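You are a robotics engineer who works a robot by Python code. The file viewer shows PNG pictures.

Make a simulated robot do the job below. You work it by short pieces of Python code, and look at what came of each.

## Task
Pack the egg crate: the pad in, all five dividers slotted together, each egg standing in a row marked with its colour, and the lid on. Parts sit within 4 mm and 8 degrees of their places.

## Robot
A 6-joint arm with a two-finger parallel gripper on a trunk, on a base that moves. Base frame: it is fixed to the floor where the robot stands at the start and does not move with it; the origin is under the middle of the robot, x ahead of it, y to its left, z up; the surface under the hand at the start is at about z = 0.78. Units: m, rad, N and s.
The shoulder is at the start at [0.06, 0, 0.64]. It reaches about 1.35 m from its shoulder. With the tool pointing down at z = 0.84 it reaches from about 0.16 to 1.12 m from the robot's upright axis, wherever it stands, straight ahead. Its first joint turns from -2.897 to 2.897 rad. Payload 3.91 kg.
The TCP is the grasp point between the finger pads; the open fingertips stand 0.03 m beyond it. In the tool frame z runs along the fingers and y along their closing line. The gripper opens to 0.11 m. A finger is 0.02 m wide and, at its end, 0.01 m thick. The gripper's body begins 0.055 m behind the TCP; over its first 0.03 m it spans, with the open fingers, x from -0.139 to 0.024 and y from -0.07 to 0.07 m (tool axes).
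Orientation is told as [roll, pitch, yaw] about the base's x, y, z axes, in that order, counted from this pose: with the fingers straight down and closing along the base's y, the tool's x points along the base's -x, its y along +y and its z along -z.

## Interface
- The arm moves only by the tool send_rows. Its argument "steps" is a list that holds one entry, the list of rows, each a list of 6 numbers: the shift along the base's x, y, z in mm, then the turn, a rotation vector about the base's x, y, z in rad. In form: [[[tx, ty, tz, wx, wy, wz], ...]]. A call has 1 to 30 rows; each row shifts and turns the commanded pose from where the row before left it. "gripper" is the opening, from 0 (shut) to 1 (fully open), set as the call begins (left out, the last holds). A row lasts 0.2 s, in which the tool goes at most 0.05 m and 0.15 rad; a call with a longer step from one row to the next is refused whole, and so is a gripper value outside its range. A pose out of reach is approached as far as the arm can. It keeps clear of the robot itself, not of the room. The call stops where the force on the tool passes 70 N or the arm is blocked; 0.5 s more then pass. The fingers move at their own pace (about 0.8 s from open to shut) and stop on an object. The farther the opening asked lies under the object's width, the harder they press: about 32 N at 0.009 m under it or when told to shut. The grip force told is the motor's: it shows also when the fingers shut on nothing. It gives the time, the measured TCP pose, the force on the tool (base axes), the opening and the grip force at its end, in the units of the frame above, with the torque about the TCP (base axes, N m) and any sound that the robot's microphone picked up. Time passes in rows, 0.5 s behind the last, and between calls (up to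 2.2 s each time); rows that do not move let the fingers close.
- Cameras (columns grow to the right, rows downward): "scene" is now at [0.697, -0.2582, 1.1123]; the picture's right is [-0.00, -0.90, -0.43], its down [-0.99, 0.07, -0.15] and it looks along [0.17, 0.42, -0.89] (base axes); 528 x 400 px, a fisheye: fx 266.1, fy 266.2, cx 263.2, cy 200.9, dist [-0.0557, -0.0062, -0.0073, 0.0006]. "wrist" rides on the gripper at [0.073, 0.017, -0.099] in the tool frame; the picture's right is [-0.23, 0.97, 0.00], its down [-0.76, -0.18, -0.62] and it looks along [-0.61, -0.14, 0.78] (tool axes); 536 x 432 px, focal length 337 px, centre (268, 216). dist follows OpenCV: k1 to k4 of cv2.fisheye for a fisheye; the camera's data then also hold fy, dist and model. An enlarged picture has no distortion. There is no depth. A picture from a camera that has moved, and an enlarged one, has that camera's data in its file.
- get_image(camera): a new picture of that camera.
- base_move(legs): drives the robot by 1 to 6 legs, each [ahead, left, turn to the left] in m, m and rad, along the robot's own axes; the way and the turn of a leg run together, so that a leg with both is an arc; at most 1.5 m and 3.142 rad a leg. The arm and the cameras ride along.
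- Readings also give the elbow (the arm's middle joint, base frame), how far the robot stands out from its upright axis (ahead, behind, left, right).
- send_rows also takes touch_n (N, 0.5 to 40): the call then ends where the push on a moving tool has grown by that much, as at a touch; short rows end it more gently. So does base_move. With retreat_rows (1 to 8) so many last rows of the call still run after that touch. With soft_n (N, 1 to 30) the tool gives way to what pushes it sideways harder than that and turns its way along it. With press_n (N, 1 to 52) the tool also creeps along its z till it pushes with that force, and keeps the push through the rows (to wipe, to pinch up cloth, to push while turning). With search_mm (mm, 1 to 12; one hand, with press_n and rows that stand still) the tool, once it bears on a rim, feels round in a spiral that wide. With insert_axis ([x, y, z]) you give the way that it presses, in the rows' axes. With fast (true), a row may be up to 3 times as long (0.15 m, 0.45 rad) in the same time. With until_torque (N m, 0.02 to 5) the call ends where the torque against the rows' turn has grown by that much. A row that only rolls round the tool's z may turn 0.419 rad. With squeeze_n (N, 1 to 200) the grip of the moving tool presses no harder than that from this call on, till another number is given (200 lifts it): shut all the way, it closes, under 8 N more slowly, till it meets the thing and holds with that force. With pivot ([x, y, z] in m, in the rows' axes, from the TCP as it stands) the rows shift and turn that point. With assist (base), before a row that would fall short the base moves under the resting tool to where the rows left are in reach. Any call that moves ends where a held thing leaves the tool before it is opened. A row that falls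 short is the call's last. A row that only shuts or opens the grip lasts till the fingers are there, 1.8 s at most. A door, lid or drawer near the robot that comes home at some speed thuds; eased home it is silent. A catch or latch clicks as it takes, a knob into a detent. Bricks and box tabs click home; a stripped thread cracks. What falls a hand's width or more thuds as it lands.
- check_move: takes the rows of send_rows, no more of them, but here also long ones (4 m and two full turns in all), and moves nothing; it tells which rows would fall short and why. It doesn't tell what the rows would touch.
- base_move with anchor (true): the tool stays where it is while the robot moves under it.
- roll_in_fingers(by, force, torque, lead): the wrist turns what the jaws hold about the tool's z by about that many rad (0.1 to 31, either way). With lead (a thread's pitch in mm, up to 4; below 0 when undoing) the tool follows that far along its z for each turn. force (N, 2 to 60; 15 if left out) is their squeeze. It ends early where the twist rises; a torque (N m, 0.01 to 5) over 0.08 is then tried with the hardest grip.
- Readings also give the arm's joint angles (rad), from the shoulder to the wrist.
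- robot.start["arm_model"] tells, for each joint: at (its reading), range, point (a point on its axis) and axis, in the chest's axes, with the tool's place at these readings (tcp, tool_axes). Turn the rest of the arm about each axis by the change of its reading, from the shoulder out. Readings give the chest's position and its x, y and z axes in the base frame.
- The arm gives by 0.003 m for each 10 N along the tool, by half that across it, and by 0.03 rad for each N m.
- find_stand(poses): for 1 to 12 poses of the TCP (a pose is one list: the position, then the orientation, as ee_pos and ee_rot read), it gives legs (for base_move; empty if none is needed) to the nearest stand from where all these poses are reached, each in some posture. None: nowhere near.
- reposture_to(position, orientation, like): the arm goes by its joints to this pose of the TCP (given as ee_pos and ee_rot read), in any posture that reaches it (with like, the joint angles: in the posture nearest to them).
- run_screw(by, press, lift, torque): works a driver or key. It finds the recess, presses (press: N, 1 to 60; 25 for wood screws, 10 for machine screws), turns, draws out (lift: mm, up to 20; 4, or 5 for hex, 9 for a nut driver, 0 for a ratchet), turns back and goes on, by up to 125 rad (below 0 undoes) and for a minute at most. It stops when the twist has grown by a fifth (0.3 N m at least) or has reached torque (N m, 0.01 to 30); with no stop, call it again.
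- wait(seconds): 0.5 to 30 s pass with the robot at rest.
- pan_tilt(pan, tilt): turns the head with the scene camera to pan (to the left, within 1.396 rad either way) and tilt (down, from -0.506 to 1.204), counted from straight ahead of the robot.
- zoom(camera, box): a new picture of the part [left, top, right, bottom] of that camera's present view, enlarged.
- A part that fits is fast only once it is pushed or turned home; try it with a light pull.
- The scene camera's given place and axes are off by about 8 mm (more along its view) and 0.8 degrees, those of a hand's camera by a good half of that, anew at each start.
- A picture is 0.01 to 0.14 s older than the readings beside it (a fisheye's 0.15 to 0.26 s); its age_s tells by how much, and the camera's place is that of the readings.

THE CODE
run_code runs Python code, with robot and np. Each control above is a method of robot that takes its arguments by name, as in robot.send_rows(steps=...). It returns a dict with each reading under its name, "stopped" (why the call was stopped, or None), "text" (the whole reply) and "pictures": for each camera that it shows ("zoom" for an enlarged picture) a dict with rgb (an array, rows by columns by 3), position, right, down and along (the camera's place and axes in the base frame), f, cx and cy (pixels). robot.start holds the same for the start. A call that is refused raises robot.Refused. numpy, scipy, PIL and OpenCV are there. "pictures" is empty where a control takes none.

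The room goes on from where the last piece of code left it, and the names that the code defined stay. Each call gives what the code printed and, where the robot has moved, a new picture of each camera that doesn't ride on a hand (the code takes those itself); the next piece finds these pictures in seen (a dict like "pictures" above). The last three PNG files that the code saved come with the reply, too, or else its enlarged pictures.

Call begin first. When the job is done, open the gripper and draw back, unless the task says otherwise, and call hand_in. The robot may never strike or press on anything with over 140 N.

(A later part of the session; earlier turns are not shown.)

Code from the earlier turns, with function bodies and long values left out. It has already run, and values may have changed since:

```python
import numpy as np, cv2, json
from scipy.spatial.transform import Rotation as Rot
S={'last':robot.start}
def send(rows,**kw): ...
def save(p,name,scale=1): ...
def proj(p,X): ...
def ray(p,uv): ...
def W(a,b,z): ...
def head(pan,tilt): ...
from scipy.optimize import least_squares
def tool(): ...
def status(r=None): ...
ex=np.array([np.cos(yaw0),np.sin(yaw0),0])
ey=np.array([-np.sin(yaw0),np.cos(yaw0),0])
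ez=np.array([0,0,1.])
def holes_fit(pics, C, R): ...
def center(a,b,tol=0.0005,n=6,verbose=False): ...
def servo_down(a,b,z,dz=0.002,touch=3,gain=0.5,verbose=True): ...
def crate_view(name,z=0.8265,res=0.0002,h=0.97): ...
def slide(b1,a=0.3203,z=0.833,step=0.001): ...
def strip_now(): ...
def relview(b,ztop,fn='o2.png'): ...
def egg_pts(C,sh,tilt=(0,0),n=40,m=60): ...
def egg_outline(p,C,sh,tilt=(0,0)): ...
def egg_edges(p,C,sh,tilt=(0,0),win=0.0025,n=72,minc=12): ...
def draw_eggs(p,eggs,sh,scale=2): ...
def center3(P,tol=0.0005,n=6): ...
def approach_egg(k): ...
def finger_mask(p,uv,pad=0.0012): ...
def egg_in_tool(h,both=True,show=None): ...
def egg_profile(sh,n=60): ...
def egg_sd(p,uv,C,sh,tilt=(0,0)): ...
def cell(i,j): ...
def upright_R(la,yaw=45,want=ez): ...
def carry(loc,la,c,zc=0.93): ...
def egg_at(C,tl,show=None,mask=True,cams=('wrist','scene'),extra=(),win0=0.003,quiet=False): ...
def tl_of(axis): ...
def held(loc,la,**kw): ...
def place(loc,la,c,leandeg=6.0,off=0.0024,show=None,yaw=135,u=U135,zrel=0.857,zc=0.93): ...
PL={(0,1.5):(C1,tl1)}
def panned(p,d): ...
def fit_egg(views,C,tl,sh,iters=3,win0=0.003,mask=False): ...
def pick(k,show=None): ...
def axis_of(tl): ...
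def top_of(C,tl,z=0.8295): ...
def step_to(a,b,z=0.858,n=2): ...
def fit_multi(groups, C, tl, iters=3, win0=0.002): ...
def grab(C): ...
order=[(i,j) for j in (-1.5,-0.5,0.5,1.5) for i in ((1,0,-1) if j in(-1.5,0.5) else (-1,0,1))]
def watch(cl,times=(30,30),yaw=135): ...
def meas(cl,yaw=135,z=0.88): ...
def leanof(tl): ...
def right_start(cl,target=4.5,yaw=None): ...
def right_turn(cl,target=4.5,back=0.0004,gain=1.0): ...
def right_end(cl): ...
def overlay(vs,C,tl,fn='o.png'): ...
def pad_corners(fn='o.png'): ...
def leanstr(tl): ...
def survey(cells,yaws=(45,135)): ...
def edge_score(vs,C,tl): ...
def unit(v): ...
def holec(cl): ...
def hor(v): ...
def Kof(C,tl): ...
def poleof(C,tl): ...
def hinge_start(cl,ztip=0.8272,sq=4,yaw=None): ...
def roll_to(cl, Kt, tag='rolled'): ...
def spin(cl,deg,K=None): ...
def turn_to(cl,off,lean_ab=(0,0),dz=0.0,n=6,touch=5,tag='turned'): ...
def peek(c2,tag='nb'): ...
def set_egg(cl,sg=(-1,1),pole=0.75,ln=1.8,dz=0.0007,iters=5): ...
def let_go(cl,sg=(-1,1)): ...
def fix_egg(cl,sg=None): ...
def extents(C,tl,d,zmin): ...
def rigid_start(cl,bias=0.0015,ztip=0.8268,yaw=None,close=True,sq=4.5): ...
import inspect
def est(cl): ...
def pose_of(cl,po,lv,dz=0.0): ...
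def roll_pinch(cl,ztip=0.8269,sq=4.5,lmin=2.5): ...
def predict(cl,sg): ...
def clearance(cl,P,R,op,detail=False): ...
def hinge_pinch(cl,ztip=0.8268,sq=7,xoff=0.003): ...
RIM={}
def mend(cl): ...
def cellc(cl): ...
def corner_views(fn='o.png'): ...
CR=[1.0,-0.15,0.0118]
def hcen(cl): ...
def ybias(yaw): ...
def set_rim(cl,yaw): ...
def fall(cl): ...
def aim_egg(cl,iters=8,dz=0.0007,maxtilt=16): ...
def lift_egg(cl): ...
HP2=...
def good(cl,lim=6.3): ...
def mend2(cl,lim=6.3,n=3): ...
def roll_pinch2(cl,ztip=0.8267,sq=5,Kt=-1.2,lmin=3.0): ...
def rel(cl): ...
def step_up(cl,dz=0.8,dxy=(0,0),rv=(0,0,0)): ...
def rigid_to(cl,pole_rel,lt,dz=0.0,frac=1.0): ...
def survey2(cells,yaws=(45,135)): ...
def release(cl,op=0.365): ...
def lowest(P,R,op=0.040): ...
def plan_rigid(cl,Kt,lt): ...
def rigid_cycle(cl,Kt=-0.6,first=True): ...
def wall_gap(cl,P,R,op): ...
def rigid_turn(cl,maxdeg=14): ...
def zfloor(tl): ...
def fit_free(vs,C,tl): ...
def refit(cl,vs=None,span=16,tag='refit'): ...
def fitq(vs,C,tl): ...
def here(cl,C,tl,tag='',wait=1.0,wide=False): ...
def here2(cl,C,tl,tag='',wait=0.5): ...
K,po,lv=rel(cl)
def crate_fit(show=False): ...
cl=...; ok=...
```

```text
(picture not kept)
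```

```python
def lift_egg(cl):
    C,tl=PL[cl]; t0,_=tool(); ln,w_=leanof(tl); w0=S['r']['grip_width']
    for k in range(4):
        r=send([list(ez*(0.8 if k==0 else 0.4)-w_*0.08)+[0,0,0]]*2+[[0]*6]*3); t1,_=tool()
        if r['grip_width']<w0-0.0020 or (r['grip_width']<w0-0.0008 and r['contact_force'][2]>2): status(); print('   pinch rides up'); return False
        if t1[2]-t0[2]>0.0017: break
    status()
    PL[cl]=here2(cl,C+t1-t0-ez*0.0003,tl,'lifted',0.5)
    return PL[cl][0][2]>zfloor(PL[cl][1])+0.0007
AE=inspect.getsource(aim_egg).replace("C[2]<0.8133","C[2]<0.8130").replace("dz=0.0007","dz=0.0005").replace("-0.0005<e[2]<0.0004","-0.0004<e[2]<0.0003"); exec(AE)
for cl in [(0,-1.5),(1,-1.5)]:
    ok=mend2(cl,n=2)
    if not ok: break
print(cl,ok)
```

```text
===== (0, -1.5)
   before (0, -1.5) off [ 1.1 -1.1] pole [-1.7  3.6] z 812.0 lean [  6.6 -11.3] = 13.2 fit 0.07 score 8.8
   rest K [ 0.78 -0.59] centre [-0.95  1.14] r 2.44 aim dir [ 0.34 -0.94]
   yaw 120.5 open 41.3 clear 4.6
W [  2.7 -88.8 856.3] ypr [120.38  -0.12   0.03] F [-0.2 -0.1 -0.5] T [ 0.01 -0.05 -0.01] w 0.0418 ff 0.2 stop None 
W [  2.8 -89.6 856.2] ypr [120.39  -0.18   0.13] F [-0.7 -0.9 -0.4] T [-0.    0.01 -0.03] w 0.0331 ff 8.6 stop None 
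   clamped (0, -1.5) off [ 0.8 -1.4] pole [-1.2  3.6] z 812.0 lean [  4.8 -12.1] = 13.1 fit 0.1 score 8.5
W [  2.3 -88.7 859. ] ypr [120.38  -0.17   0.15] F [-0.7  0.  -1. ] T [-0.01 -0.06 -0.03] w 0.033 ff 8.1 stop None 
   lifted (0, -1.5) off [ 0.1 -0.6] pole [-1.9  4.2] z 814.4 lean [  5.  -11.8] = 12.9 fit 0.11 score 8.3 in tool [-4.5 -0.3 44.6] w 0.033
   moved (0, -1.5) off [ 0.2 -0.9] pole [-0.1 -0. ] z 815.1 lean [ 0.7 -2.2] = 2.3 fit 0.1 score 8.6 in tool [-4.4 -0.3 44.4] w 0.033
   moved (0, -1.5) off [-0.1 -0.3] pole [-0.4  0.6] z 813.1 lean [ 0.7 -2.1] = 2.2 fit 0.09 score 8.1 in tool [-4.4 -0.3 44.5] w 0.033
   moved (0, -1.5) off [-0.1 -0.3] pole [-0.4  0.5] z 812.3 lean [ 0.7 -2.1] = 2.2 fit 0.08 score 8.2 in tool [-4.4 -0.3 44.5] w 0.0332
   ok, expect 4.1 margin 0.7 pole off 0.71
   free (0, -1.5) off [ 0.  -1.9] pole [-0.4  1.6] z 812.0 lean [ 1.1 -8.6] = 8.7 fit 0.07 score 9.0
===== (0, -1.5)
   before (0, -1.5) off [ 0.1 -1.7] pole [-0.3  1.9] z 812.0 lean [ 1.1 -8.7] = 8.8 fit 0.06 score 10.0
   rest K [ 0.1  -1.29] centre [-0.84  1.3 ] r 2.75 aim dir [ 0. -1.]
   yaw 97.3 open 41.3 clear 7.5
W [  0.2 -88.4 856.8] ypr [97.29  0.3   0.18] F [-0.2  0.8 -0.6] T [-0.03  0.02  0.02] w 0.0417 ff 0.1 stop None 
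W [ -0.5 -89.2 856.8] ypr [97.29  0.28 -0.15] F [-0.4 -0.1 -0.3] T [ 0.05 -0.01 -0.02] w 0.0342 ff 5.5 stop None 
   clamped (0, -1.5) off [-1.  -1.9] pole [-0.5  2.3] z 812.1 lean [ -1.3 -10.1] = 10.2 fit 0.06 score 8.2
W [  0.1 -89.  858.9] ypr [97.29  0.3  -0.14] F [ 0.3  0.5 -1.3] T [ 0.    0.   -0.01] w 0.0342 ff 4.8 stop None 
   lifted (0, -1.5) off [-0.5 -1.7] pole [0.1 2.5] z 814.0 lean [ -1.3 -10.1] = 10.2 fit 0.05 score 8.4 in tool [-3.6  0.3 44.8] w 0.0342
   moved (0, -1.5) off [-1.7 -0.8] pole [-1.7  0.2] z 815.3 lean [-0.1 -2.4] = 2.4 fit 0.11 score 8.0 in tool [-3.3  0.2 44.7] w 0.0342
   moved (0, -1.5) off [-1.1 -0.8] pole [-1.   0.1] z 812.8 lean [-0.1 -2.2] = 2.2 fit 0.09 score 8.3 in tool [-3.3  0.2 44.7] w 0.0342
   moved (0, -1.5) off [-0.9 -0.4] pole [-0.9  0.5] z 812.9 lean [-0.1 -2.2] = 2.2 fit 0.1 score 8.4 in tool [-3.3  0.2 44.7] w 0.0342
   ok, expect 4.4 margin 0.81 pole off 0.56
   free (0, -1.5) off [-1.1 -1.6] pole [-0.9  1. ] z 812.0 lean [-0.5 -6.4] = 6.5 fit 0.08 score 9.9
(0, -1.5) False
at 2359 s; pictures: scene, o.png
```

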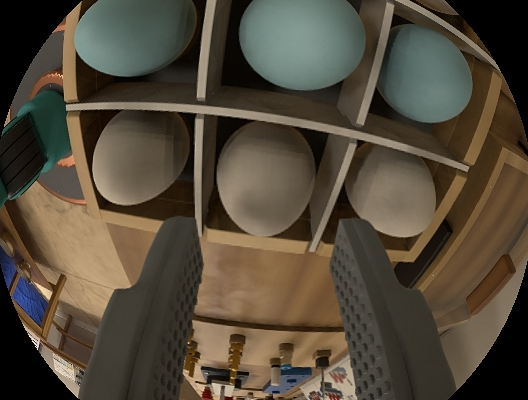

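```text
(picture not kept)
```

```python
PADM=[0.08,1.0,0.0094]; PLAY=2.3
AE=AE.replace("min(0.65,1.68-","min(0.85,1.88-").replace("0.9 if i<4 else 1.05","1.15 if i<4 else 1.3").replace("5.2 if i<4 else 5.7","4.7 if i<4 else 5.4"); exec(AE)
for cl in [(1,-1.5),(1,-0.5)]:
    ok=mend2(cl,n=2)
    if not ok: break
print(cl,ok)
```

```text
===== (1, -1.5)
   before (1, -1.5) off [2.1 1.9] pole [-0.3 -1.4] z 812.0 lean [5.8 7.9] = 9.9 fit 0.08 score 9.9
   rest K [1.86 1.53] centre [-0.51  0.68] r 2.51 aim dir [ 0.94 -0.34]
   yaw 53.5 open 41.3 clear 10.0
W [ 60.6 -78.  856.6] ypr [53.48  0.2   0.1 ] F [ 0.4 -0.3 -0.3] T [-0.    0.01 -0.01] w 0.0414 ff 0.0 stop None 
W [ 60.2 -78.4 857.4] ypr [53.49 -0.02 -0.2 ] F [0.4 0.8 1.4] T [-0.02 -0.03 -0.04] w 0.0337 ff 4.8 stop None 
   clamped (1, -1.5) off [1.9 1.6] pole [ 0.8 -2.5] z 812.1 lean [2.6 9.9] = 10.3 fit 0.05 score 8.9
W [ 61.6 -79.7 859.3] ypr [53.48 -0.03 -0.15] F [-0.1 -0.2  0.1] T [-0.03 -0.01  0.  ] w 0.0337 ff 5.1 stop None 
   lifted (1, -1.5) off [3.4 0.4] pole [ 2.4 -3.5] z 813.9 lean [2.3 9.5] = 9.8 fit 0.06 score 9.1 in tool [ 4.4 -0.4 45.4] w 0.0337
   moved (1, -1.5) off [ 2.4 -0.1] pole [1.3 0.4] z 814.6 lean [ 2.8 -1.3] = 3.0 fit 0.09 score 9.2 in tool [ 4.3 -0.4 45.6] w 0.0337
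   moved (1, -1.5) off [ 1.4 -0.2] pole [0.3 0.3] z 812.6 lean [ 2.8 -1.2] = 3.1 fit 0.09 score 9.0 in tool [ 4.3 -0.4 45.6] w 0.0337
   ok, expect 4.1 margin 0.4 pole off 0.78
   free (1, -1.5) off [ 2.7 -3.9] pole [ 2.4 -1.2] z 812.0 lean [ 0.7 -6.6] = 6.6 fit 0.08 score 9.9
===== (1, -1.5)
   before (1, -1.5) off [ 2.3 -3.9] pole [ 2.  -1.1] z 812.0 lean [ 0.9 -6.7] = 6.7 fit 0.06 score 10.0
   rest K [ 2.29 -3.57] centre [-0.84  0.55] r 5.17 aim dir [ 0. -1.]
   yaw 97.7 open 41.3 clear 8.8
W [ 58.8 -91.2 856.3] ypr [97.59 -0.21  0.11] F [-0.1  0.1  1.2] T [0.01 0.01 0.  ] w 0.0408 ff 0.0 stop None 
W [ 58.5 -91.3 856.9] ypr [97.6  -0.23  0.24] F [0.6 0.1 0.5] T [-0.02  0.03 -0.01] w 0.0345 ff 4.9 stop None 
   clamped (1, -1.5) off [ 1.5 -3.8] pole [ 1.7 -0.9] z 812.1 lean [-0.6 -6.9] = 6.9 fit 0.08 score 8.2
W [ 59.1 -90.3 858.8] ypr [97.6  -0.22  0.27] F [-0.4  0.1 -0.5] T [ 0.01 -0.01  0.03] w 0.0345 ff 4.2 stop None 
   lifted (1, -1.5) off [ 2.  -2.9] pole [ 2.2 -0.1] z 813.9 lean [-0.6 -6.7] = 6.8 fit 0.08 score 8.6 in tool [-3.4  0.4 44.9] w 0.0345
   moved (1, -1.5) off [-1.5 -1.4] pole [-1.4 -0.7] z 814.5 lean [-0.3 -1.8] = 1.8 fit 0.09 score 7.9 in tool [-3.2  0.3 44.8] w 0.0345
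   moved (1, -1.5) off [-0.6 -1.9] pole [-0.6 -0.8] z 812.9 lean [ 0.1 -2.8] = 2.8 fit 0.1 score 8.2 in tool [-3.2  0.3 44.8] w 0.0345
   ok, expect 3.5 margin 0.26 pole off 1.01
   free (1, -1.5) off [ 3.3 -3.7] pole [-0.4  0.8] z 811.4 lean [  9. -11.] = 14.4 fit 0.06 score 10.0
(1, -1.5) False
at 2421 s; pictures: scene, o.png
```

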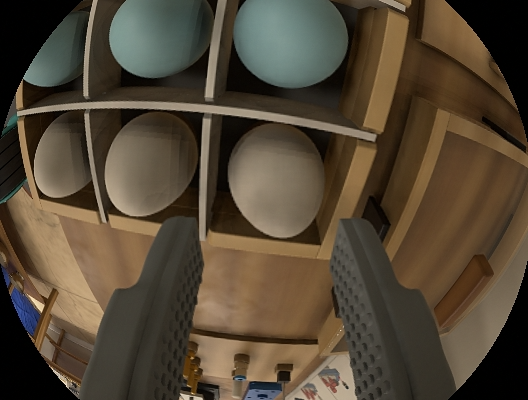

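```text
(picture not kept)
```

```python
x=crate_fit(); CR[:]=list(x); corner_views()
```

```text
crate [ 3.0032 -2.5132  0.0076] size 0.06 n 42 res 0.08
at 2439 s; pictures: scene, o.png, o2.png
```

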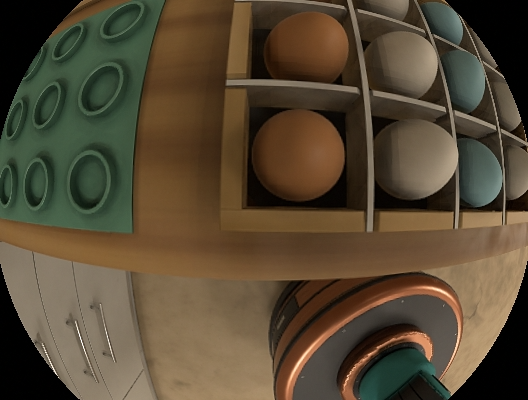

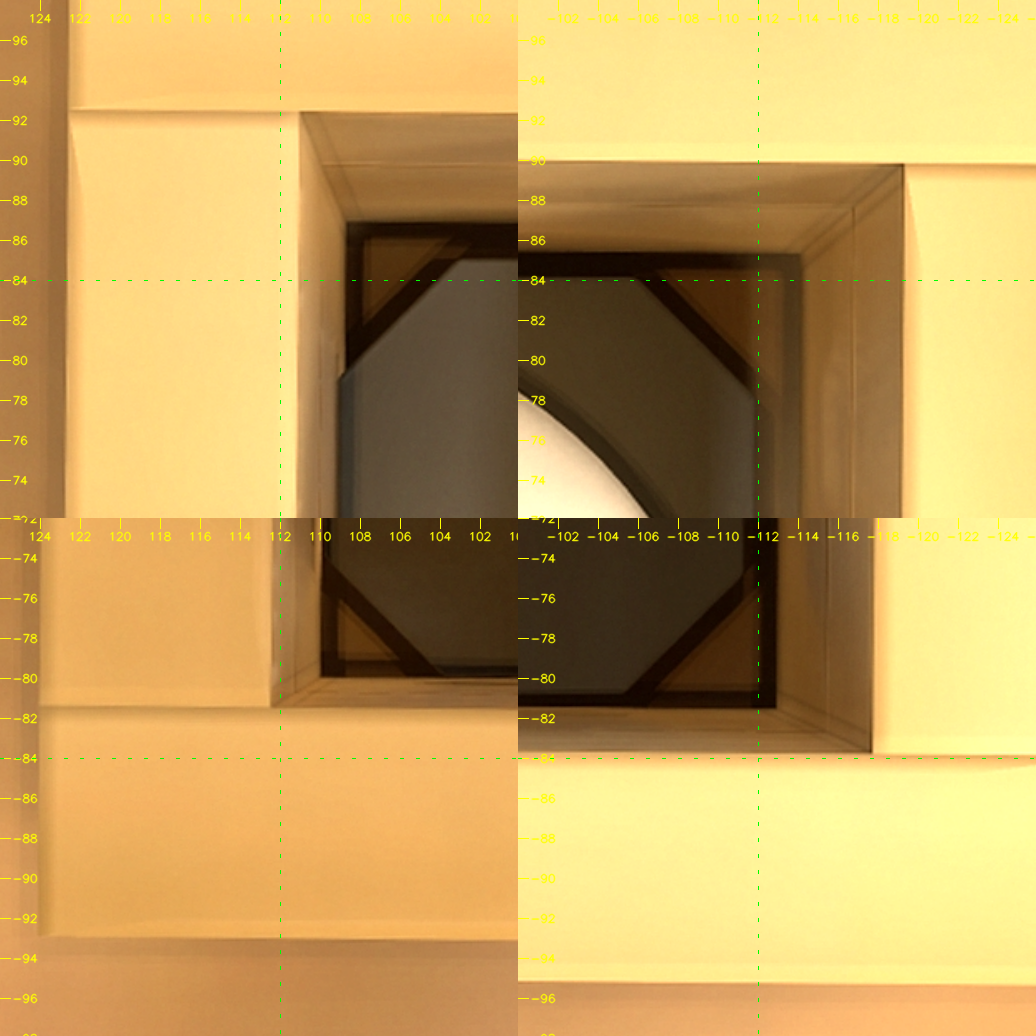

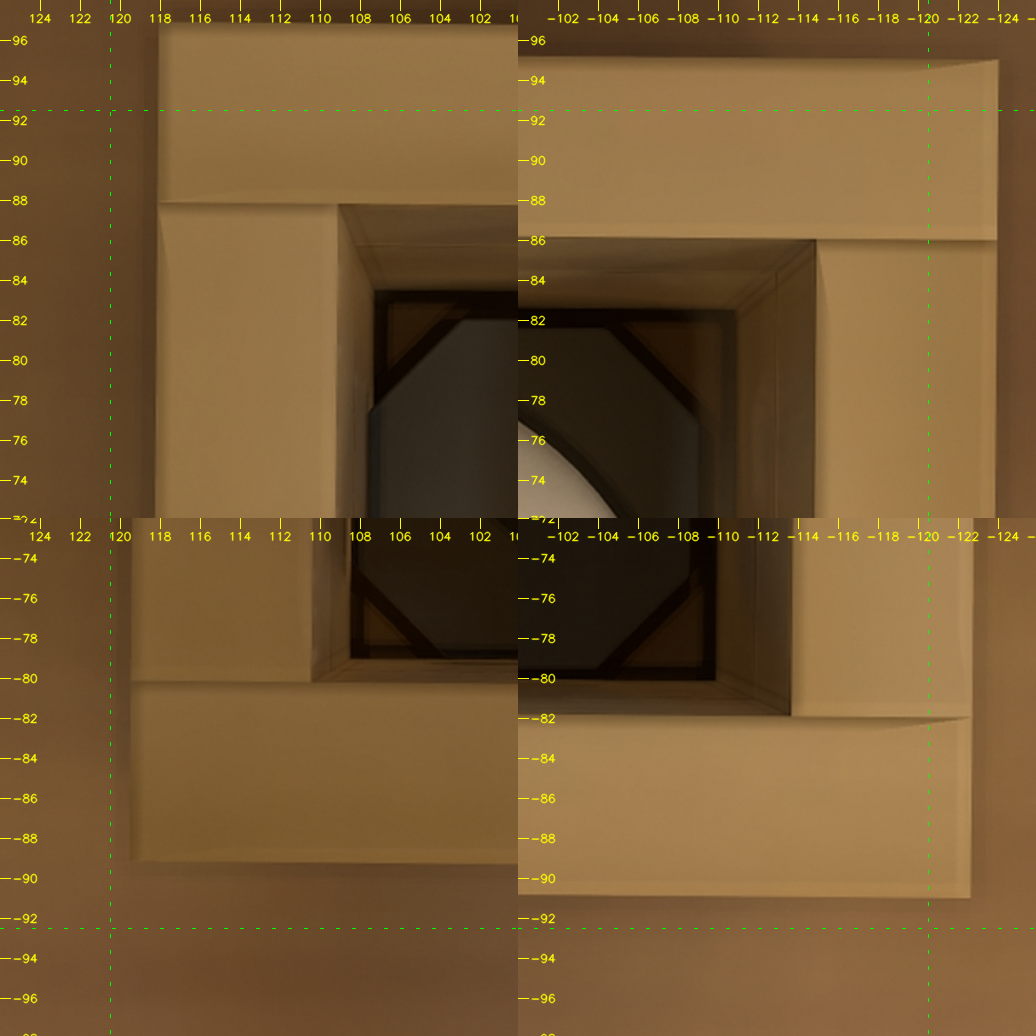

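```python
def crate_update(x):
    global PADM
    old={c_:cellc(c_) for c_ in PL}; CR[:]=list(x); PADM=[x[0]-0.92,x[1]+1.15,x[2]-0.0024]
    for c_ in PL:
        dd=cellc(c_)-old[c_]; PL[c_]=(PL[c_][0]+(ex*dd[0]+ey*dd[1])/1000,PL[c_][1])
keep=PL[(1,-1.5)]; CR[:]=[1.0,-0.15,0.0118]; crate_update(x); PL[(1,-1.5)]=keep
def choose_dir(cl,maxtilt=15):
    _,c_=RIM[cl]; C,tl=PL[cl]; tp,Rt=tool(); out=[]
    for t in np.arange(0,360,10):
        d=np.array([np.cos(np.radians(t)),np.sin(np.radians(t))]); C1,tl1=pose_of(cl,c_+0.85*d,2.8*d,0.0002)
        Q=Rot.from_rotvec(np.cross(axis_of(tl),axis_of(tl1))).as_matrix(); P=C1+Q@(tp-C); R=Q@Rt
        tilt=np.degrees(np.arccos(-R[2,2])); g=wall_gap(cl,P,R,0.0405)
        if tilt>maxtilt or g<0.25: continue
        off=np.hypot(*(hcen(cl)+2.9*d-cellc(cl)))
        out.append((max(off-2.3,0)*6+tilt*0.5,t,d,P,R,tilt,off,g))
    for o_ in sorted(out,key=lambda t_:t_[0]):
        cle=clearance(cl,o_[3],o_[4],0.0405)
        if cle>0.002:
            RIM[cl]=(o_[2],c_); S['rough']=o_[6]>3.3; print('   dir',o_[1],'tilt',round(o_[5],1),'offset',round(o_[6],1),'wall gap',round(o_[7],1),'clear',round(cle*1000,1)); return True
    print('   no direction with room'); return False
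AE=AE.replace("rough=d[1]>-0.3","rough=S['rough']"); exec(AE)
def mend2(cl,lim=6.3,n=3):
    for k in range(n):
        print('=====',cl); hinge_pinch(cl)
        o,po,lv=est(cl)
        if np.hypot(*(po+21.2*np.radians(lv)-RIM[cl][1]))>3.5: print('hole is not where expected'); release(cl); return False
        if not lift_egg(cl): print('not lifted'); release(cl); return False
        if not choose_dir(cl): return False
        if not aim_egg(cl): print('not aimed'); return False
        tp,Rt=tool(); g=wall_gap(cl,tp,Rt,0.0402); print('   wall gap',round(g,1))
        release(cl,0.365 if g>0 else 0.345)
        if good(cl,lim): return True
    return False
head(0,0.54)
import io,contextlib
def survey2(cells,yaws=(45,135)):
    with contextlib.redirect_stdout(io.StringIO()): GV=survey(cells,yaws)
    for cl in sorted(GV):
        C,tl,e=fit_multi(GV[cl],*PL[cl],iters=3,win0=0.003); PL[cl]=(C,tl)
        if e>0.125:
            refit(cl,GV[cl][0]); C,tl,e=fit_multi(GV[cl],*PL[cl],iters=3,win0=0.002); PL[cl]=(C,tl)
        o,po,lv=est(cl); q=o+4.7*np.radians(lv)-cellc(cl); K=po+21.2*np.radians(lv)-hcen(cl)
        print(cl,'lean',leanstr(tl),'| in crate',np.round(q,1),'=',round(np.hypot(*q),1),'| K',np.round(K,1),round(np.hypot(*K),2),'fit',round(e,2))
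    return GV
GV=survey2(order)
```

```text
(-1, -1.5) lean [ 6.1 -6.5] = 8.9 | in crate [ 1.8 -1.1] = 2.1 | K [ 1.7 -1.3] 2.19 fit 0.07
(-1, -0.5) lean [-14.9   6.3] = 16.4 | in crate [-4.7  3.7] = 6.0 | K [-2.   1.8] 2.73 fit 0.07
(-1, 0.5) lean [  2.4 -12.7] = 13.0 | in crate [-0.8 -3. ] = 3.1 | K [-0.1 -2.4] 2.38 fit 0.07
(-1, 1.5) lean [-6.5  6.4] = 9.2 | in crate [-3.4  3.9] = 5.1 | K [-1.5  2. ] 2.51 fit 0.09
(0, -1.5) lean [-0.2 -7.7] = 7.8 | in crate [-0.9 -2.1] = 2.2 | K [-0.1 -2.2] 2.24 fit 0.07
(0, -0.5) lean [10.1  5.5] = 11.6 | in crate [2.3 3.3] = 4.0 | K [1.9 1.4] 2.34 fit 0.08
(0, 0.5) lean [-0.8 -5.7] = 5.8 | in crate [-1.8 -1.6] = 2.4 | K [-0.7 -2. ] 2.13 fit 0.07
(0, 1.5) lean [ -3.4 -10. ] = 10.6 | in crate [-2.7 -1.7] = 3.2 | K [-1.1 -1.6] 1.93 fit 0.06
(1, -1.5) lean [  8.8 -10.9] = 14.2 | in crate [ 1.8 -1.9] = 2.6 | K [ 1.4 -1.8] 2.32 fit 0.06
(1, -0.5) lean [-10.5   9.5] = 14.4 | in crate [-3.7  4.1] = 5.5 | K [-1.5  1.6] 2.23 fit 0.08
(1, 0.5) lean [ 6.  -4.1] = 7.2 | in crate [ 1.6 -0.3] = 1.6 | K [ 1.8 -1. ] 2.1 fit 0.06
(1, 1.5) lean [  3.3 -12.5] = 13.1 | in crate [ 0.2 -2.8] = 2.8 | K [ 0.9 -2.5] 2.66 fit 0.06
at 2503 s; pictures: scene, o.png
```

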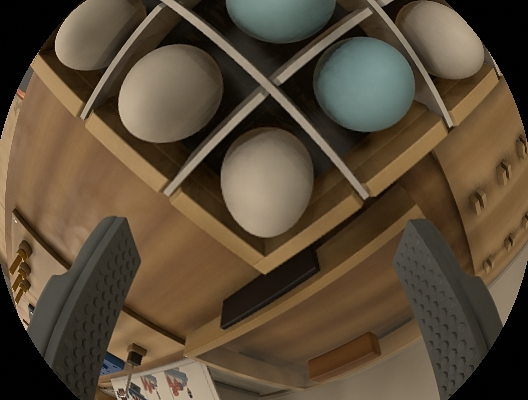

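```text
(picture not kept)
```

```python
cl=(-1,-0.5); ok=mend2(cl,n=2); print(ok)
```

```text
===== (-1, -0.5)
   before (-1, -0.5) off [-1.   0.7] pole [ 5.2 -1.9] z 812.0 lean [-14.8   6.2] = 16.3 fit 0.07 score 8.5
   rest K [-0.32  0.43] centre [ 1.67 -1.46] r 2.74 aim dir [-0.92  0.39]
   yaw 157.3 open 41.2 clear 0.0
Traceback (most recent call last):
  File "code141", line 2, in <module>
    cl=(-1,-0.5); ok=mend2(cl,n=2); print(ok)
                     ~~~~~^^^^^^^^
  File "code140", line 25, in mend2
    print('=====',cl); hinge_pinch(cl)
                       ~~~~~~~~~~~^^^^
AssertionError
at 2506 s; pictures: scene, 7283_zoom.png, 7286_zoom.png
```

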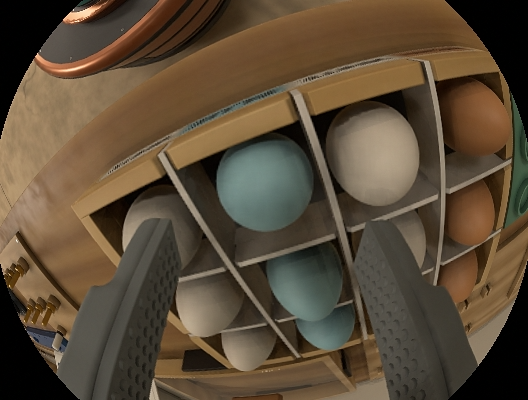

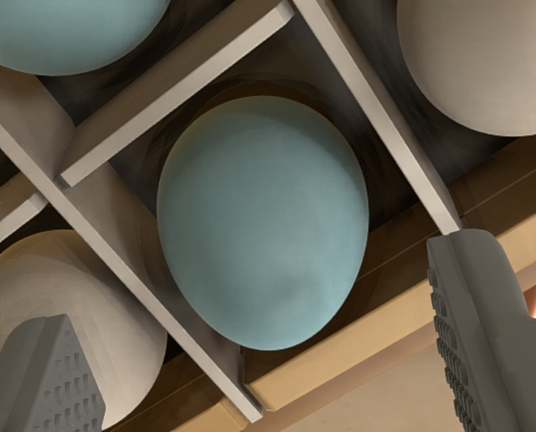

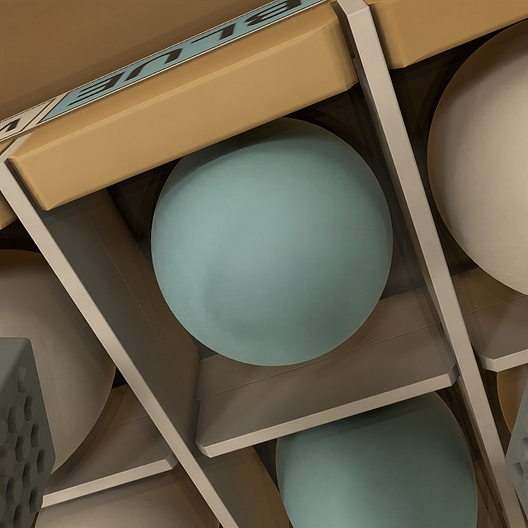

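```python
def run(cells,n=2):
    for cl in cells:
        S['cl']=cl
        try: ok=mend2(cl,n=n)
        except AssertionError as e:
            if tool()[0][2]>0.875: print('   skipped, no room'); continue
            raise
        if not ok: print('STOP at',cl); return False
    return True
run([(-1,0.5),(-1,-0.5)])
```

```text
===== (-1, 0.5)
   before (-1, 0.5) off [ 2.  -3.8] pole [0.9 1.4] z 811.6 lean [  2.6 -12.6] = 13.0 fit 0.06 score 9.6
   rest K [ 1.89 -3.3 ] centre [ 2.07 -1.02] r 2.28 aim dir [ 0. -1.]
   yaw 101.8 open 41.0 clear 5.0
W [-53.5  20.4 856.7] ypr [101.57   0.09  -0.21] F [-0.4 -0.3 -0.3] T [ 0.04 -0.01  0.01] w 0.0418 ff 0.0 stop None 
W [-53.6  19.9 856.8] ypr [101.57   0.14  -0.12] F [-0.5  0.4  1. ] T [0.01 0.01 0.  ] w 0.0341 ff 5.9 stop None 
   clamped (-1, 0.5) off [ 1.  -3.6] pole [0.6 1.8] z 812.0 lean [  1.1 -13.1] = 13.2 fit 0.07 score 8.3
W [-53.8  21.  859.4] ypr [101.57   0.14  -0.11] F [0.7 0.2 0.2] T [ 0.    0.   -0.01] w 0.0341 ff 5.7 stop None 
   lifted (-1, 0.5) off [ 0.9 -2.6] pole [0.4 2.7] z 814.3 lean [  1.2 -12.8] = 12.9 fit 0.08 score 8.1 in tool [-4.8  0.5 45. ] w 0.0341
   no direction with room
STOP at (-1, 0.5)
at 2524 s; pictures: scene, 7329_zoom.png, 7339_zoom.png, 7342_zoom.png
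```

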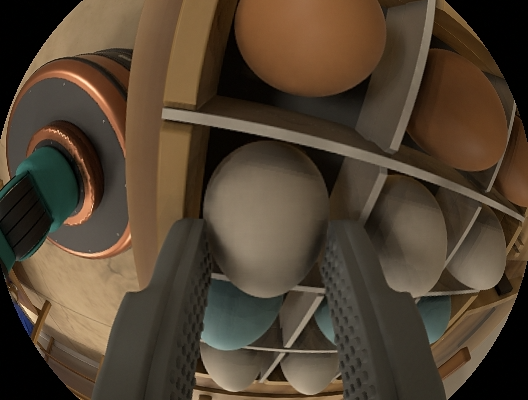

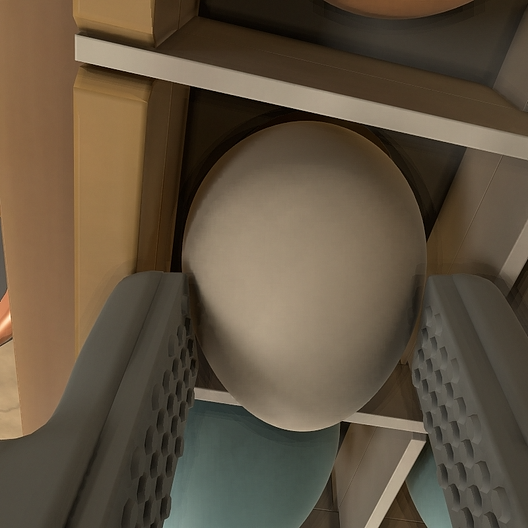

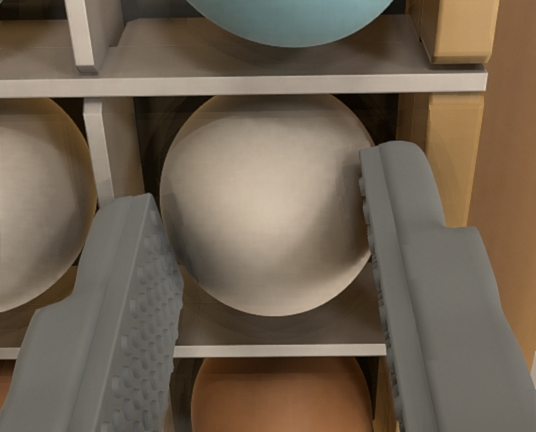

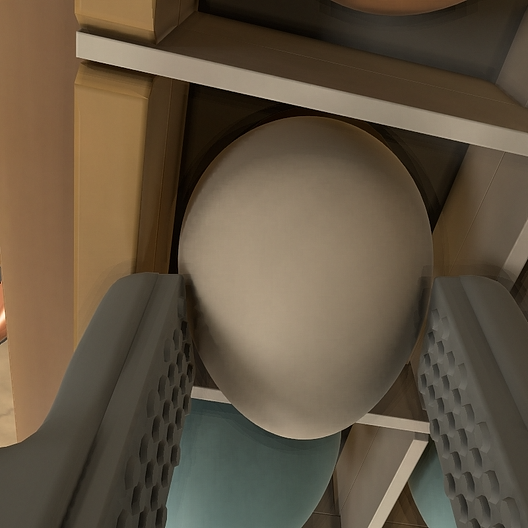

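```python
exec(inspect.getsource(wall_gap).replace('826.7','826.45'))
def choose_dir(cl,maxtilt=15):
    _,c_=RIM[cl]; C,tl=PL[cl]; tp,Rt=tool(); out=[]
    for t in np.arange(0,360,10):
        d=np.array([np.cos(np.radians(t)),np.sin(np.radians(t))])
        for dz in (0.0005,0.0008,0.0011,0.0014):
            C1,tl1=pose_of(cl,c_+0.85*d,2.8*d,dz-0.0002)
            Q=Rot.from_rotvec(np.cross(axis_of(tl),axis_of(tl1))).as_matrix(); P=C1+Q@(tp-C); R=Q@Rt
            tilt=np.degrees(np.arccos(-R[2,2])); g=wall_gap(cl,P,R,0.0405)
            if tilt>maxtilt or g<0.2: continue
            off=np.hypot(*(hcen(cl)+2.9*d-cellc(cl)))
            out.append((max(off-2.3,0)*6+tilt*0.5+(dz-0.0005)*6000,t,d,P,R,tilt,off,g,dz)); break
    for o_ in sorted(out,key=lambda t_:t_[0]):
        cle=clearance(cl,o_[3],o_[4],0.0405)
        if cle>0.002:
            RIM[cl]=(o_[2],c_); S['rough']=o_[6]>3.3; S['dz']=o_[8]; print('   dir',o_[1],'tilt',round(o_[5],1),'offset',round(o_[6],1),'wall gap',round(o_[7],1),'clear',round(cle*1000,1),'dz',o_[8]); return True
    print('   no direction with room'); return False
def aim_egg(cl,iters=9,maxtilt=16.5):
    d,c_=RIM[cl]; w0=S['r']['grip_width']; rough=S['rough']; dz=S['dz']
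    for i in range(iters+1):
        o,po,lv=est(cl); C,tl=PL[cl]; fl,mg,pc,an=fall(cl); ln=np.hypot(*lv); tp,Rt=tool(); g=wall_gap(cl,tp,Rt,0.0402)
        if ln>1.9 and an<35 and fl<(6 if rough else 4.7 if i<4 else 5.4) and mg>0.2 and pc<(1.5 if rough else 1.15 if i<4 else 1.3) and C[2]<0.8121+dz+(0.0004 if i<5 else 0.0007) and g>0:
            print('   ok, expect',round(fl,1),'margin',round(mg,2),'pole off',round(pc,2)); return True
        if i==iters: break
        if S['r']['grip_width']<w0-0.0018 or S['r']['grip_width']<0.029: print('   grip slipping'); return False
        if g<=0 and C[2]>0.8121+dz-0.0002: dz+=0.0003
        lt=lv if (2.2<ln<3.4 and an<22) else 2.8*d
        big=np.hypot(*(lt-lv))>2; u=lt/np.hypot(*lt)
        pt=c_+u*min(0.85,1.88-21.2*np.radians(np.hypot(*lt)))
        C1,tl1=pose_of(cl,pt,lt,dz+0.0018 if big else dz); a0=axis_of(tl); a1=axis_of(tl1)
        rv=np.cross(a0,a1)
        if np.linalg.norm(rv)<0.004: rv=rv*0
        Q=Rot.from_rotvec(rv).as_matrix(); P=C1+Q@(tp-C)
        if np.degrees(np.arccos(-(Q@Rt)[2,2]))>maxtilt: print('   tool would tilt too far'); return False
        if rv.any():
            n=6 if big else 3; P_=P+ez*(0 if big else 0.001)
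            r=send([list((P_-tp)*1000/n)+list(rv/n)]*n+[[0]*6]*2)
            if r['stopped']: status(); return False
            t1,R1=tool(); P=C1+R1@Rt.T@(tp-C)
        if not big:
            for k in range(10):
                p0,_=tool(); e=P-p0
                if np.hypot(*e[:2])<0.0003 and -0.0004<e[2]<0.0003: break
                e[2]=max(e[2],-0.0007)
                send([list(e*550)+[0,0,0],[0]*6,[0]*6])
        t1,R1=tool(); Q=R1@Rt.T; Cp=t1+Q@(C-tp); ap=Q@a0
        PL[cl]=here2(cl,Cp,tl_of(ap),'moved',0.5)
        if np.linalg.norm(axis_of(PL[cl][1])-ap)>0.06 or abs(S['r']['contact_force'][2])>3.5: print('   did not follow'); status(); return False
    return False
cl=(-1,0.5)
if choose_dir(cl) and aim_egg(cl):
    release(cl)
    if good(cl): run([(-1,-0.5)])
```

```text
dir 260 tilt 10.3 offset 2.4 wall gap 9 clear 5.6 dz 0.0008
   moved (-1, 0.5) off [ 2.  -2.4] pole [ 2.4 -1.8] z 814.7 lean [-1.  -1.5] = 1.8 fit 0.09 score 7.8 in tool [-4.5  0.5 44.9] w 0.0341
   moved (-1, 0.5) off [ 1.8 -3. ] pole [ 2.  -1.7] z 813.0 lean [-0.5 -3. ] = 3.1 fit 0.11 score 8.0 in tool [-4.5  0.5 44.9] w 0.0341
   ok, expect 4.3 margin 0.45 pole off 0.7
   free (-1, 0.5) off [ 1.8 -3.2] pole [ 1.9 -1.4] z 812.0 lean [-0.4 -4.3] = 4.4 fit 0.08 score 9.5
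===== (-1, -0.5)
   before (-1, -0.5) off [-0.9  0.8] pole [ 5.2 -1.8] z 812.0 lean [-14.9   6.2] = 16.3 fit 0.06 score 8.6
   rest K [-0.3   0.51] centre [ 1.66 -1.31] r 2.67 aim dir [-0.92  0.38]
   yaw 139.4 open 41.3 clear 2.6
W [-60.2 -25.6 856.3] ypr [139.29  -0.03  -0.06] F [ 0.4 -0.1  0.5] T [-0.01  0.03 -0.02] w 0.0412 ff 0.1 stop None 
W [-60.  -25.5 856.4] ypr [139.29  -0.09   0.06] F [-0.7 -0.3 -0.1] T [-0.01 -0.    0.  ] w 0.0341 ff 5.8 stop None 
   clamped (-1, -0.5) off [-0.9  0.4] pole [ 5.5 -1.6] z 812.0 lean [-15.5   4.8] = 16.5 fit 0.1 score 7.4
W [-59.2 -26.2 858.6] ypr [139.3   -0.08   0.02] F [-0.3 -0.4 -0.6] T [-0.02 -0.02 -0.01] w 0.0341 ff 6.1 stop None 
   lifted (-1, -0.5) off [-0.1 -0.3] pole [ 6.2 -2.4] z 813.9 lean [-15.3   5.1] = 16.3 fit 0.1 score 7.9 in tool [ 3.8 -0.4 44.6] w 0.0341
   dir 220 tilt 14.9 offset 3.2 wall gap 2.1 clear 8.4 dz 0.0005
   moved (-1, -0.5) off [-0.4 -2.3] pole [ 0.5 -1.4] z 815.2 lean [-2.  -2.3] = 3.1 fit 0.12 score 8.0 in tool [ 3.6 -0.6 44.8] w 0.0341
   moved (-1, -0.5) off [ 0.1 -3. ] pole [ 0.6 -2.1] z 812.6 lean [-1.3 -2.2] = 2.5 fit 0.08 score 8.0 in tool [ 3.4 -0.4 44.7] w 0.0341
   moved (-1, -0.5) off [ 0.7 -2.8] pole [ 1.3 -1.9] z 812.9 lean [-1.4 -2.2] = 2.6 fit 0.09 score 7.8 in tool [ 3.4 -0.4 44.7] w 0.0341
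   ok, expect 4.2 margin 0.6 pole off 0.75
   wall gap 1.5
   free (-1, -0.5) off [-0.9  0.5] pole [ 3.4 -2.3] z 812.0 lean [-10.3   6.8] = 12.4 fit 0.05 score 9.8
===== (-1, -0.5)
   before (-1, -0.5) off [-1.1  0.4] pole [ 2.9 -2.3] z 812.0 lean [-9.5  6.6] = 11.7 fit 0.06 score 8.6
   rest K [-0.67  0.15] centre [ 1.66 -1.29] r 2.74 aim dir [-0.57 -0.82]
   yaw 137.1 open 41.4 clear 2.9
W [-60.7 -25.4 856.4] ypr [137.05   0.08   0.05] F [-0.3 -0.7 -0.3] T [ 0.01 -0.01  0.01] w 0.0413 ff 0.1 stop None 
W [-60.  -25.1 856.3] ypr [137.05   0.03   0.15] F [ 0.5  0.1 -0.9] T [ 0.04  0.02 -0.03] w 0.0342 ff 6.7 stop None 
   clamped (-1, -0.5) off [-1.3 -0.1] pole [ 3.5 -2.8] z 812.1 lean [-11.4   6.5] = 13.3 fit 0.09 score 7.5
W [-59.8 -24.8 858.4] ypr [137.04   0.03   0.17] F [ 0.1 -0.9 -0.9] T [-0.01 -0.    0.02] w 0.0342 ff 6.9 stop None 
   lifted (-1, -0.5) off [-1.1  0.2] pole [ 3.6 -2.5] z 814.1 lean [-11.4   6.4] = 13.2 fit 0.1 score 7.7 in tool [ 4.   0.2 44.3] w 0.0342
   dir 280 tilt 14.9 offset 1.9 wall gap 0.2 clear 11.0 dz 0.0014
   moved (-1, -0.5) off [ 0.7 -3.9] pole [ 0.3 -2.6] z 815.5 lean [ 1. -3.] = 3.2 fit 0.12 score 7.9 in tool [ 3.7  0.  44.5] w 0.0342
   moved (-1, -0.5) off [ 2. -3.] pole [ 1.3 -1.9] z 813.6 lean [ 1.8 -2.7] = 3.3 fit 0.07 score 7.2 in tool [ 3.6  0.3 44.5] w 0.0341
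   moved (-1, -0.5) off [ 2.  -3.4] pole [ 1.7 -2.3] z 813.5 lean [ 0.6 -2.6] = 2.7 fit 0.07 score 7.1 in tool [ 3.7  0.4 44.5] w 0.0341
   moved (-1, -0.5) off [ 2.  -3.4] pole [ 1.7 -2.3] z 813.5 lean [ 0.6 -2.7] = 2.7 fit 0.07 score 7.1 in tool [ 3.7  0.4 44.5] w 0.0341
   moved (-1, -0.5) off [ 2.  -3.4] pole [ 1.7 -2.3] z 813.5 lean [ 0.7 -2.6] = 2.7 fit 0.07 score 7.1 in tool [ 3.7  0.4 44.5] w 0.0341
   moved (-1, -0.5) off [ 2.  -3.4] pole [ 1.7 -2.3] z 813.5 lean [ 0.7 -2.6] = 2.7 fit 0.07 score 7.0 in tool [ 3.7  0.4 44.5] w 0.0341
   moved (-1, -0.5) off [ 2.  -3.4] pole [ 1.6 -2.4] z 813.5 lean [ 0.7 -2.5] = 2.6 fit 0.06 score 7.0 in tool [ 3.7  0.4 44.5] w 0.0341
   moved (-1, -0.5) off [ 2.2 -2.9] pole [ 2.  -1.7] z 814.0 lean [ 0.5 -2.8] = 2.9 fit 0.08 score 7.5 in tool [ 3.7  0.3 44.5] w 0.0341
   ok, expect 4.4 margin 0.53 pole off 0.8
   wall gap 0.1
   free (-1, -0.5) off [ 3.1 -3.5] pole [ 2.2 -1.4] z 812.1 lean [ 2.1 -4.9] = 5.4 fit 0.08 score 8.7
at 2606 s; pictures: scene, o.png
```

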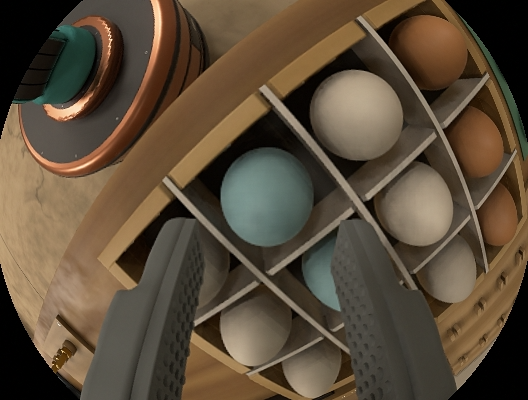

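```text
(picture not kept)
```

```python
run([(0,1.5),(1,1.5)])
```

```text
===== (0, 1.5)
   before (0, 1.5) off [ 1.4 -3.3] pole [2.6 1.4] z 812.0 lean [ -3.1 -11.3] = 11.8 fit 0.06 score 9.8
   rest K [ 1.49 -2.81] centre [ 2.55 -1.19] r 1.94 aim dir [-0.09 -1.  ]
   yaw 74.6 open 41.3 clear 6.6
W [ -0.1  75.4 856.8] ypr [74.49 -0.41  0.01] F [-0.2  0.4 -0.1] T [0.01 0.   0.01] w 0.0413 ff 0.1 stop None 
W [ -0.4  74.9 856.5] ypr [74.51 -0.33 -0.33] F [0.4 1.5 0. ] T [-0.03 -0.01 -0.01] w 0.0343 ff 5.8 stop None 
   clamped (0, 1.5) off [ 0.9 -3.1] pole [2.8 1.2] z 812.0 lean [ -4.6 -10.5] = 11.5 fit 0.09 score 7.9
W [  0.2  75.6 858.3] ypr [74.52 -0.31 -0.33] F [-0.4  0.6 -0.3] T [-0.02  0.01  0.02] w 0.0343 ff 5.6 stop None 
   lifted (0, 1.5) off [ 1.5 -2.4] pole [3.3 2. ] z 813.6 lean [ -4.5 -10.6] = 11.6 fit 0.08 score 8.3 in tool [-5.9  0.7 44.7] w 0.0343
   dir 240 tilt 8.4 offset 2.9 wall gap 9 clear 7.8 dz 0.0008
   moved (0, 1.5) off [ 1.2 -3.4] pole [ 1.7 -3. ] z 815.6 lean [-1. -1.] = 1.5 fit 0.12 score 8.1 in tool [-5.6  0.5 44.6] w 0.0343
   moved (0, 1.5) off [ 1.4 -3. ] pole [ 2.2 -2.1] z 812.8 lean [-1.9 -2. ] = 2.8 fit 0.12 score 8.0 in tool [-5.5  0.4 44.6] w 0.0342
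   moved (0, 1.5) off [ 1.5 -2.4] pole [ 2.3 -1.5] z 813.1 lean [-1.9 -2.3] = 3.0 fit 0.11 score 7.9 in tool [-5.6  0.5 44.6] w 0.0342
   moved (0, 1.5) off [ 1.6 -2.4] pole [ 2.4 -1.5] z 813.1 lean [-2.  -2.3] = 3.0 fit 0.11 score 7.9 in tool [-5.6  0.5 44.6] w 0.0342
   ok, expect 4.8 margin 0.66 pole off 0.54
   wall gap 9
   free (0, 1.5) off [ 1.  -3.2] pole [ 2.5 -0.8] z 812.0 lean [-3.7 -5.7] = 6.8 fit 0.07 score 9.9
===== (0, 1.5)
   before (0, 1.5) off [ 1.1 -3.2] pole [ 2.6 -0.9] z 812.0 lean [-3.7 -5.6] = 6.7 fit 0.08 score 10.0
   rest K [ 1.26 -2.97] centre [ 2.7  -1.16] r 2.32 aim dir [-0.42 -0.91]
   yaw 56.3 open 41.3 clear 5.8
W [ -0.2  79.4 856.4] ypr [56.16 -0.17  0.34] F [ 1.1  0.  -0.6] T [0.02 0.03 0.04] w 0.0432 ff 0.2 stop None 
W [ -0.   79.8 856.1] ypr [56.14  0.01  0.02] F [0.2 0.5 1. ] T [0.02 0.03 0.01] w 0.0349 ff 7.1 stop None 
   clamped (0, 1.5) off [ 1.1 -2.9] pole [ 3.9 -0.9] z 812.2 lean [-6.7 -4.7] = 8.2 fit 0.09 score 7.9
W [  0.1  79.6 857.8] ypr [56.14  0.01  0.  ] F [ 0.3 -0.2 -0.1] T [-0.02  0.01 -0.02] w 0.0349 ff 7.2 stop None 
   lifted (0, 1.5) off [ 1.1 -3.2] pole [ 3.3 -1.1] z 813.8 lean [-5.3 -5.1] = 7.3 fit 0.11 score 8.1 in tool [-1.7 -0.1 44. ] w 0.0349
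   dir 190 tilt 5.2 offset 4.0 wall gap 2.7 clear 7.4 dz 0.0011
   moved (0, 1.5) off [ 0.6 -0.7] pole [ 1.5 -1. ] z 815.5 lean [-2.2  0.8] = 2.4 fit 0.09 score 8.1 in tool [-1.4  0.1 43.8] w 0.0349
   moved (0, 1.5) off [ 0.8 -1.5] pole [ 3.5 -1.7] z 813.5 lean [-6.3  0.3] = 6.3 fit 0.22 score 8.2 in tool [-1.5 -0.1 43.3] w 0.0349
   refit (0, 1.5) off [ 0.9 -1.5] pole [ 3.5 -1.6] z 813.5 lean [-6.4  0.3] = 6.4 fit 0.21 score 8.2
   did not follow
W [  1.4  83.9 856.9] ypr [56.12  4.   -0.32] F [ 0.9 -0.2 -1. ] T [ 0.04 -0.02  0.02] w 0.0349 ff 6.6 stop None 
not aimed
STOP at (0, 1.5)
at 2659 s; pictures: scene, o.png
```

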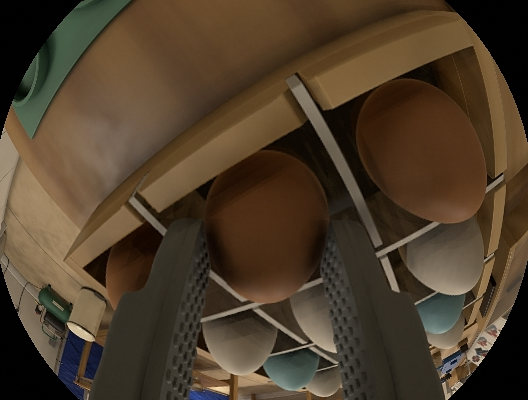

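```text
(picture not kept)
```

```python
overlay(S['vs'],*PL[cl if False else (0,1.5)],fn='o2.png')
```

```text
at 2659 s; pictures: o2.png
```

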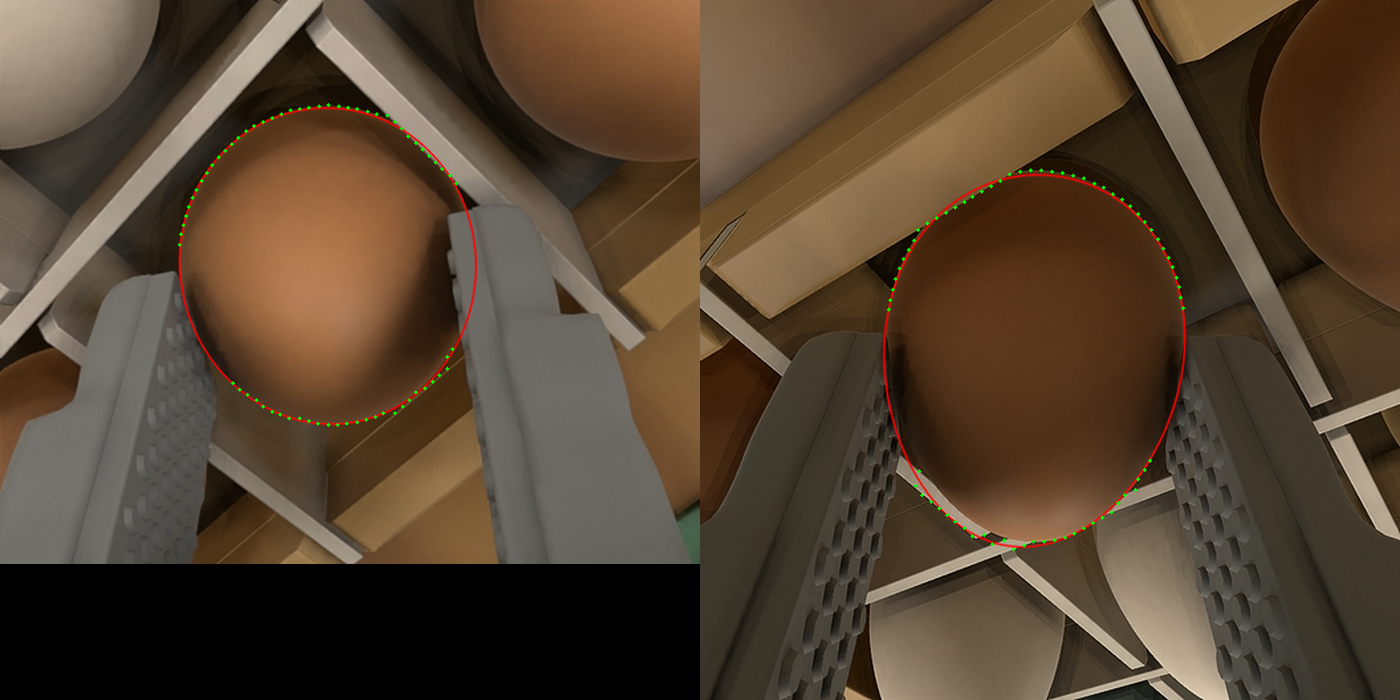

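```python
_fm=finger_mask
def finger_mask(p,uv,pad=0.0012):
    uv=_fm(p,uv,pad)
    if len(uv)<5: return uv
    t,d=ray(p,uv); Q=t+d*((0.8264-t[2])/d[:,2])[:,None]; o=W(0,0,0); a=(Q-o)@ex*1000; b=(Q-o)@ey*1000
    a,b=a-CR[0]-CR[2]*b,b-CR[1]+CR[2]*a
    bad=(np.abs(np.abs(a)-28)<2.3)|(np.abs(b)<2.3)|(np.abs(np.abs(b)-56)<2.3)|(np.abs(np.abs(a)-84)<0.8)|(np.abs(np.abs(b)-112)<0.8)
    return uv[~bad]
cl=(0,1.5); tp,Rt=tool()
C0,tl0=pose_of(cl,np.array([1.7,-1.7]),np.array([-2.5,0.3]),0.001)
sc,C,tl,e=fit_free(S['vs'],C0,tl0); PL[cl]=(C,tl); print(est(cl),C[2],e,sc,np.round((C-tp)@Rt*1000,1)); overlay(S['vs'],C,tl)
```

```text
(array([ 0.9512, -1.3591]), array([ 2.3402, -1.6598]), array([-3.358 ,  0.7271])) 0.8125125328514188 0.05692195260594898 7.646544 [-1.7 -0.1 44.3]
at 2659 s; pictures: o.png
```

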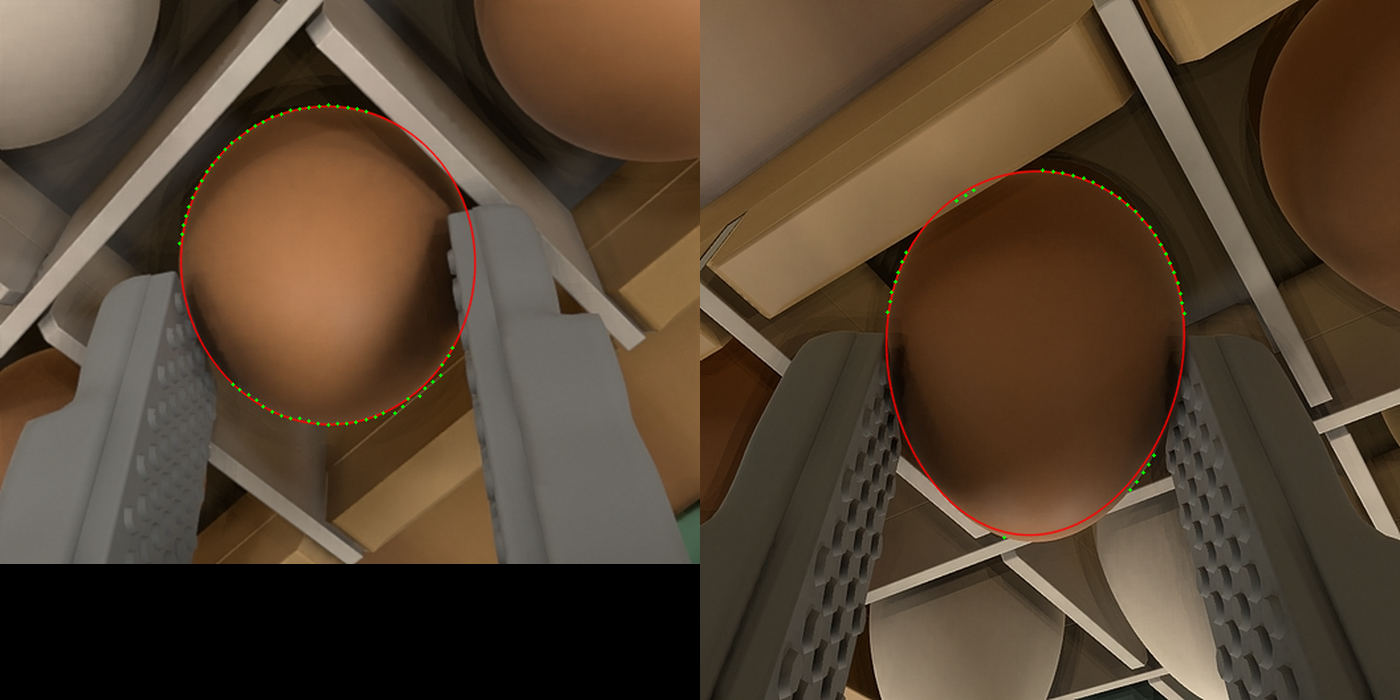

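```python
def finger_mask(p,uv,pad=0.0012):
    uv=_fm(p,uv,pad)
    if len(uv)<5: return uv
    t,d=ray(p,uv); Q=t+d*((0.8264-t[2])/d[:,2])[:,None]; o=W(0,0,0); a=(Q-o)@ex*1000; b=(Q-o)@ey*1000
    a,b=a-CR[0]-CR[2]*b,b-CR[1]+CR[2]*a
    m=(t+d*((0.816-t[2])/d[:,2])[:,None]).mean(0)-o; ia=np.round(m@ex/0.056); ib=np.round(m@ey/0.056-0.5)+0.5
    da=a-56*ia; db=b-56*ib; ca=(t-o)@ex*1000-56*ia; cb=(t-o)@ey*1000-56*ib
    la=27.3 if ia*np.sign(ca)>0.9 else 25.7; lb=27.3 if ib*np.sign(cb)>1.4 else 25.7
    bad=((da*np.sign(ca)>la)&(abs(ca)>27))|((db*np.sign(cb)>lb)&(abs(cb)>27))
    return uv[~bad]
C0=tp+Rt@np.array([-1.4,0.1,43.8])/1000; _,tl0=pose_of(cl,np.zeros(2),np.array([-3.0,0.5]))
sc,C,tl,e=fit_free(S['vs'],C0,tl0); PL[cl]=(C,tl); print(est(cl),C[2],e,sc,np.round((C-tp)@Rt*1000,1)); overlay(S['vs'],C,tl)
CD=inspect.getsource(choose_dir).replace("(0.0005,0.0008,0.0011,0.0014)","(0.0005,0.0008,0.0011,0.0014,0.0017,0.002)").replace("tilt*0.5+","tilt*0.5+max(tilt-11,0)*1.5+"); exec(CD)
choose_dir(cl)
```

```text
(array([ 0.824 , -1.4679]), array([ 2.7571, -1.4011]), array([-4.6733, -0.1613])) 0.8132323831366755 0.12497721856815833 8.195165 [-1.5 -0.  43.6]
   no direction with room
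at 2659 s; pictures: o.png
```

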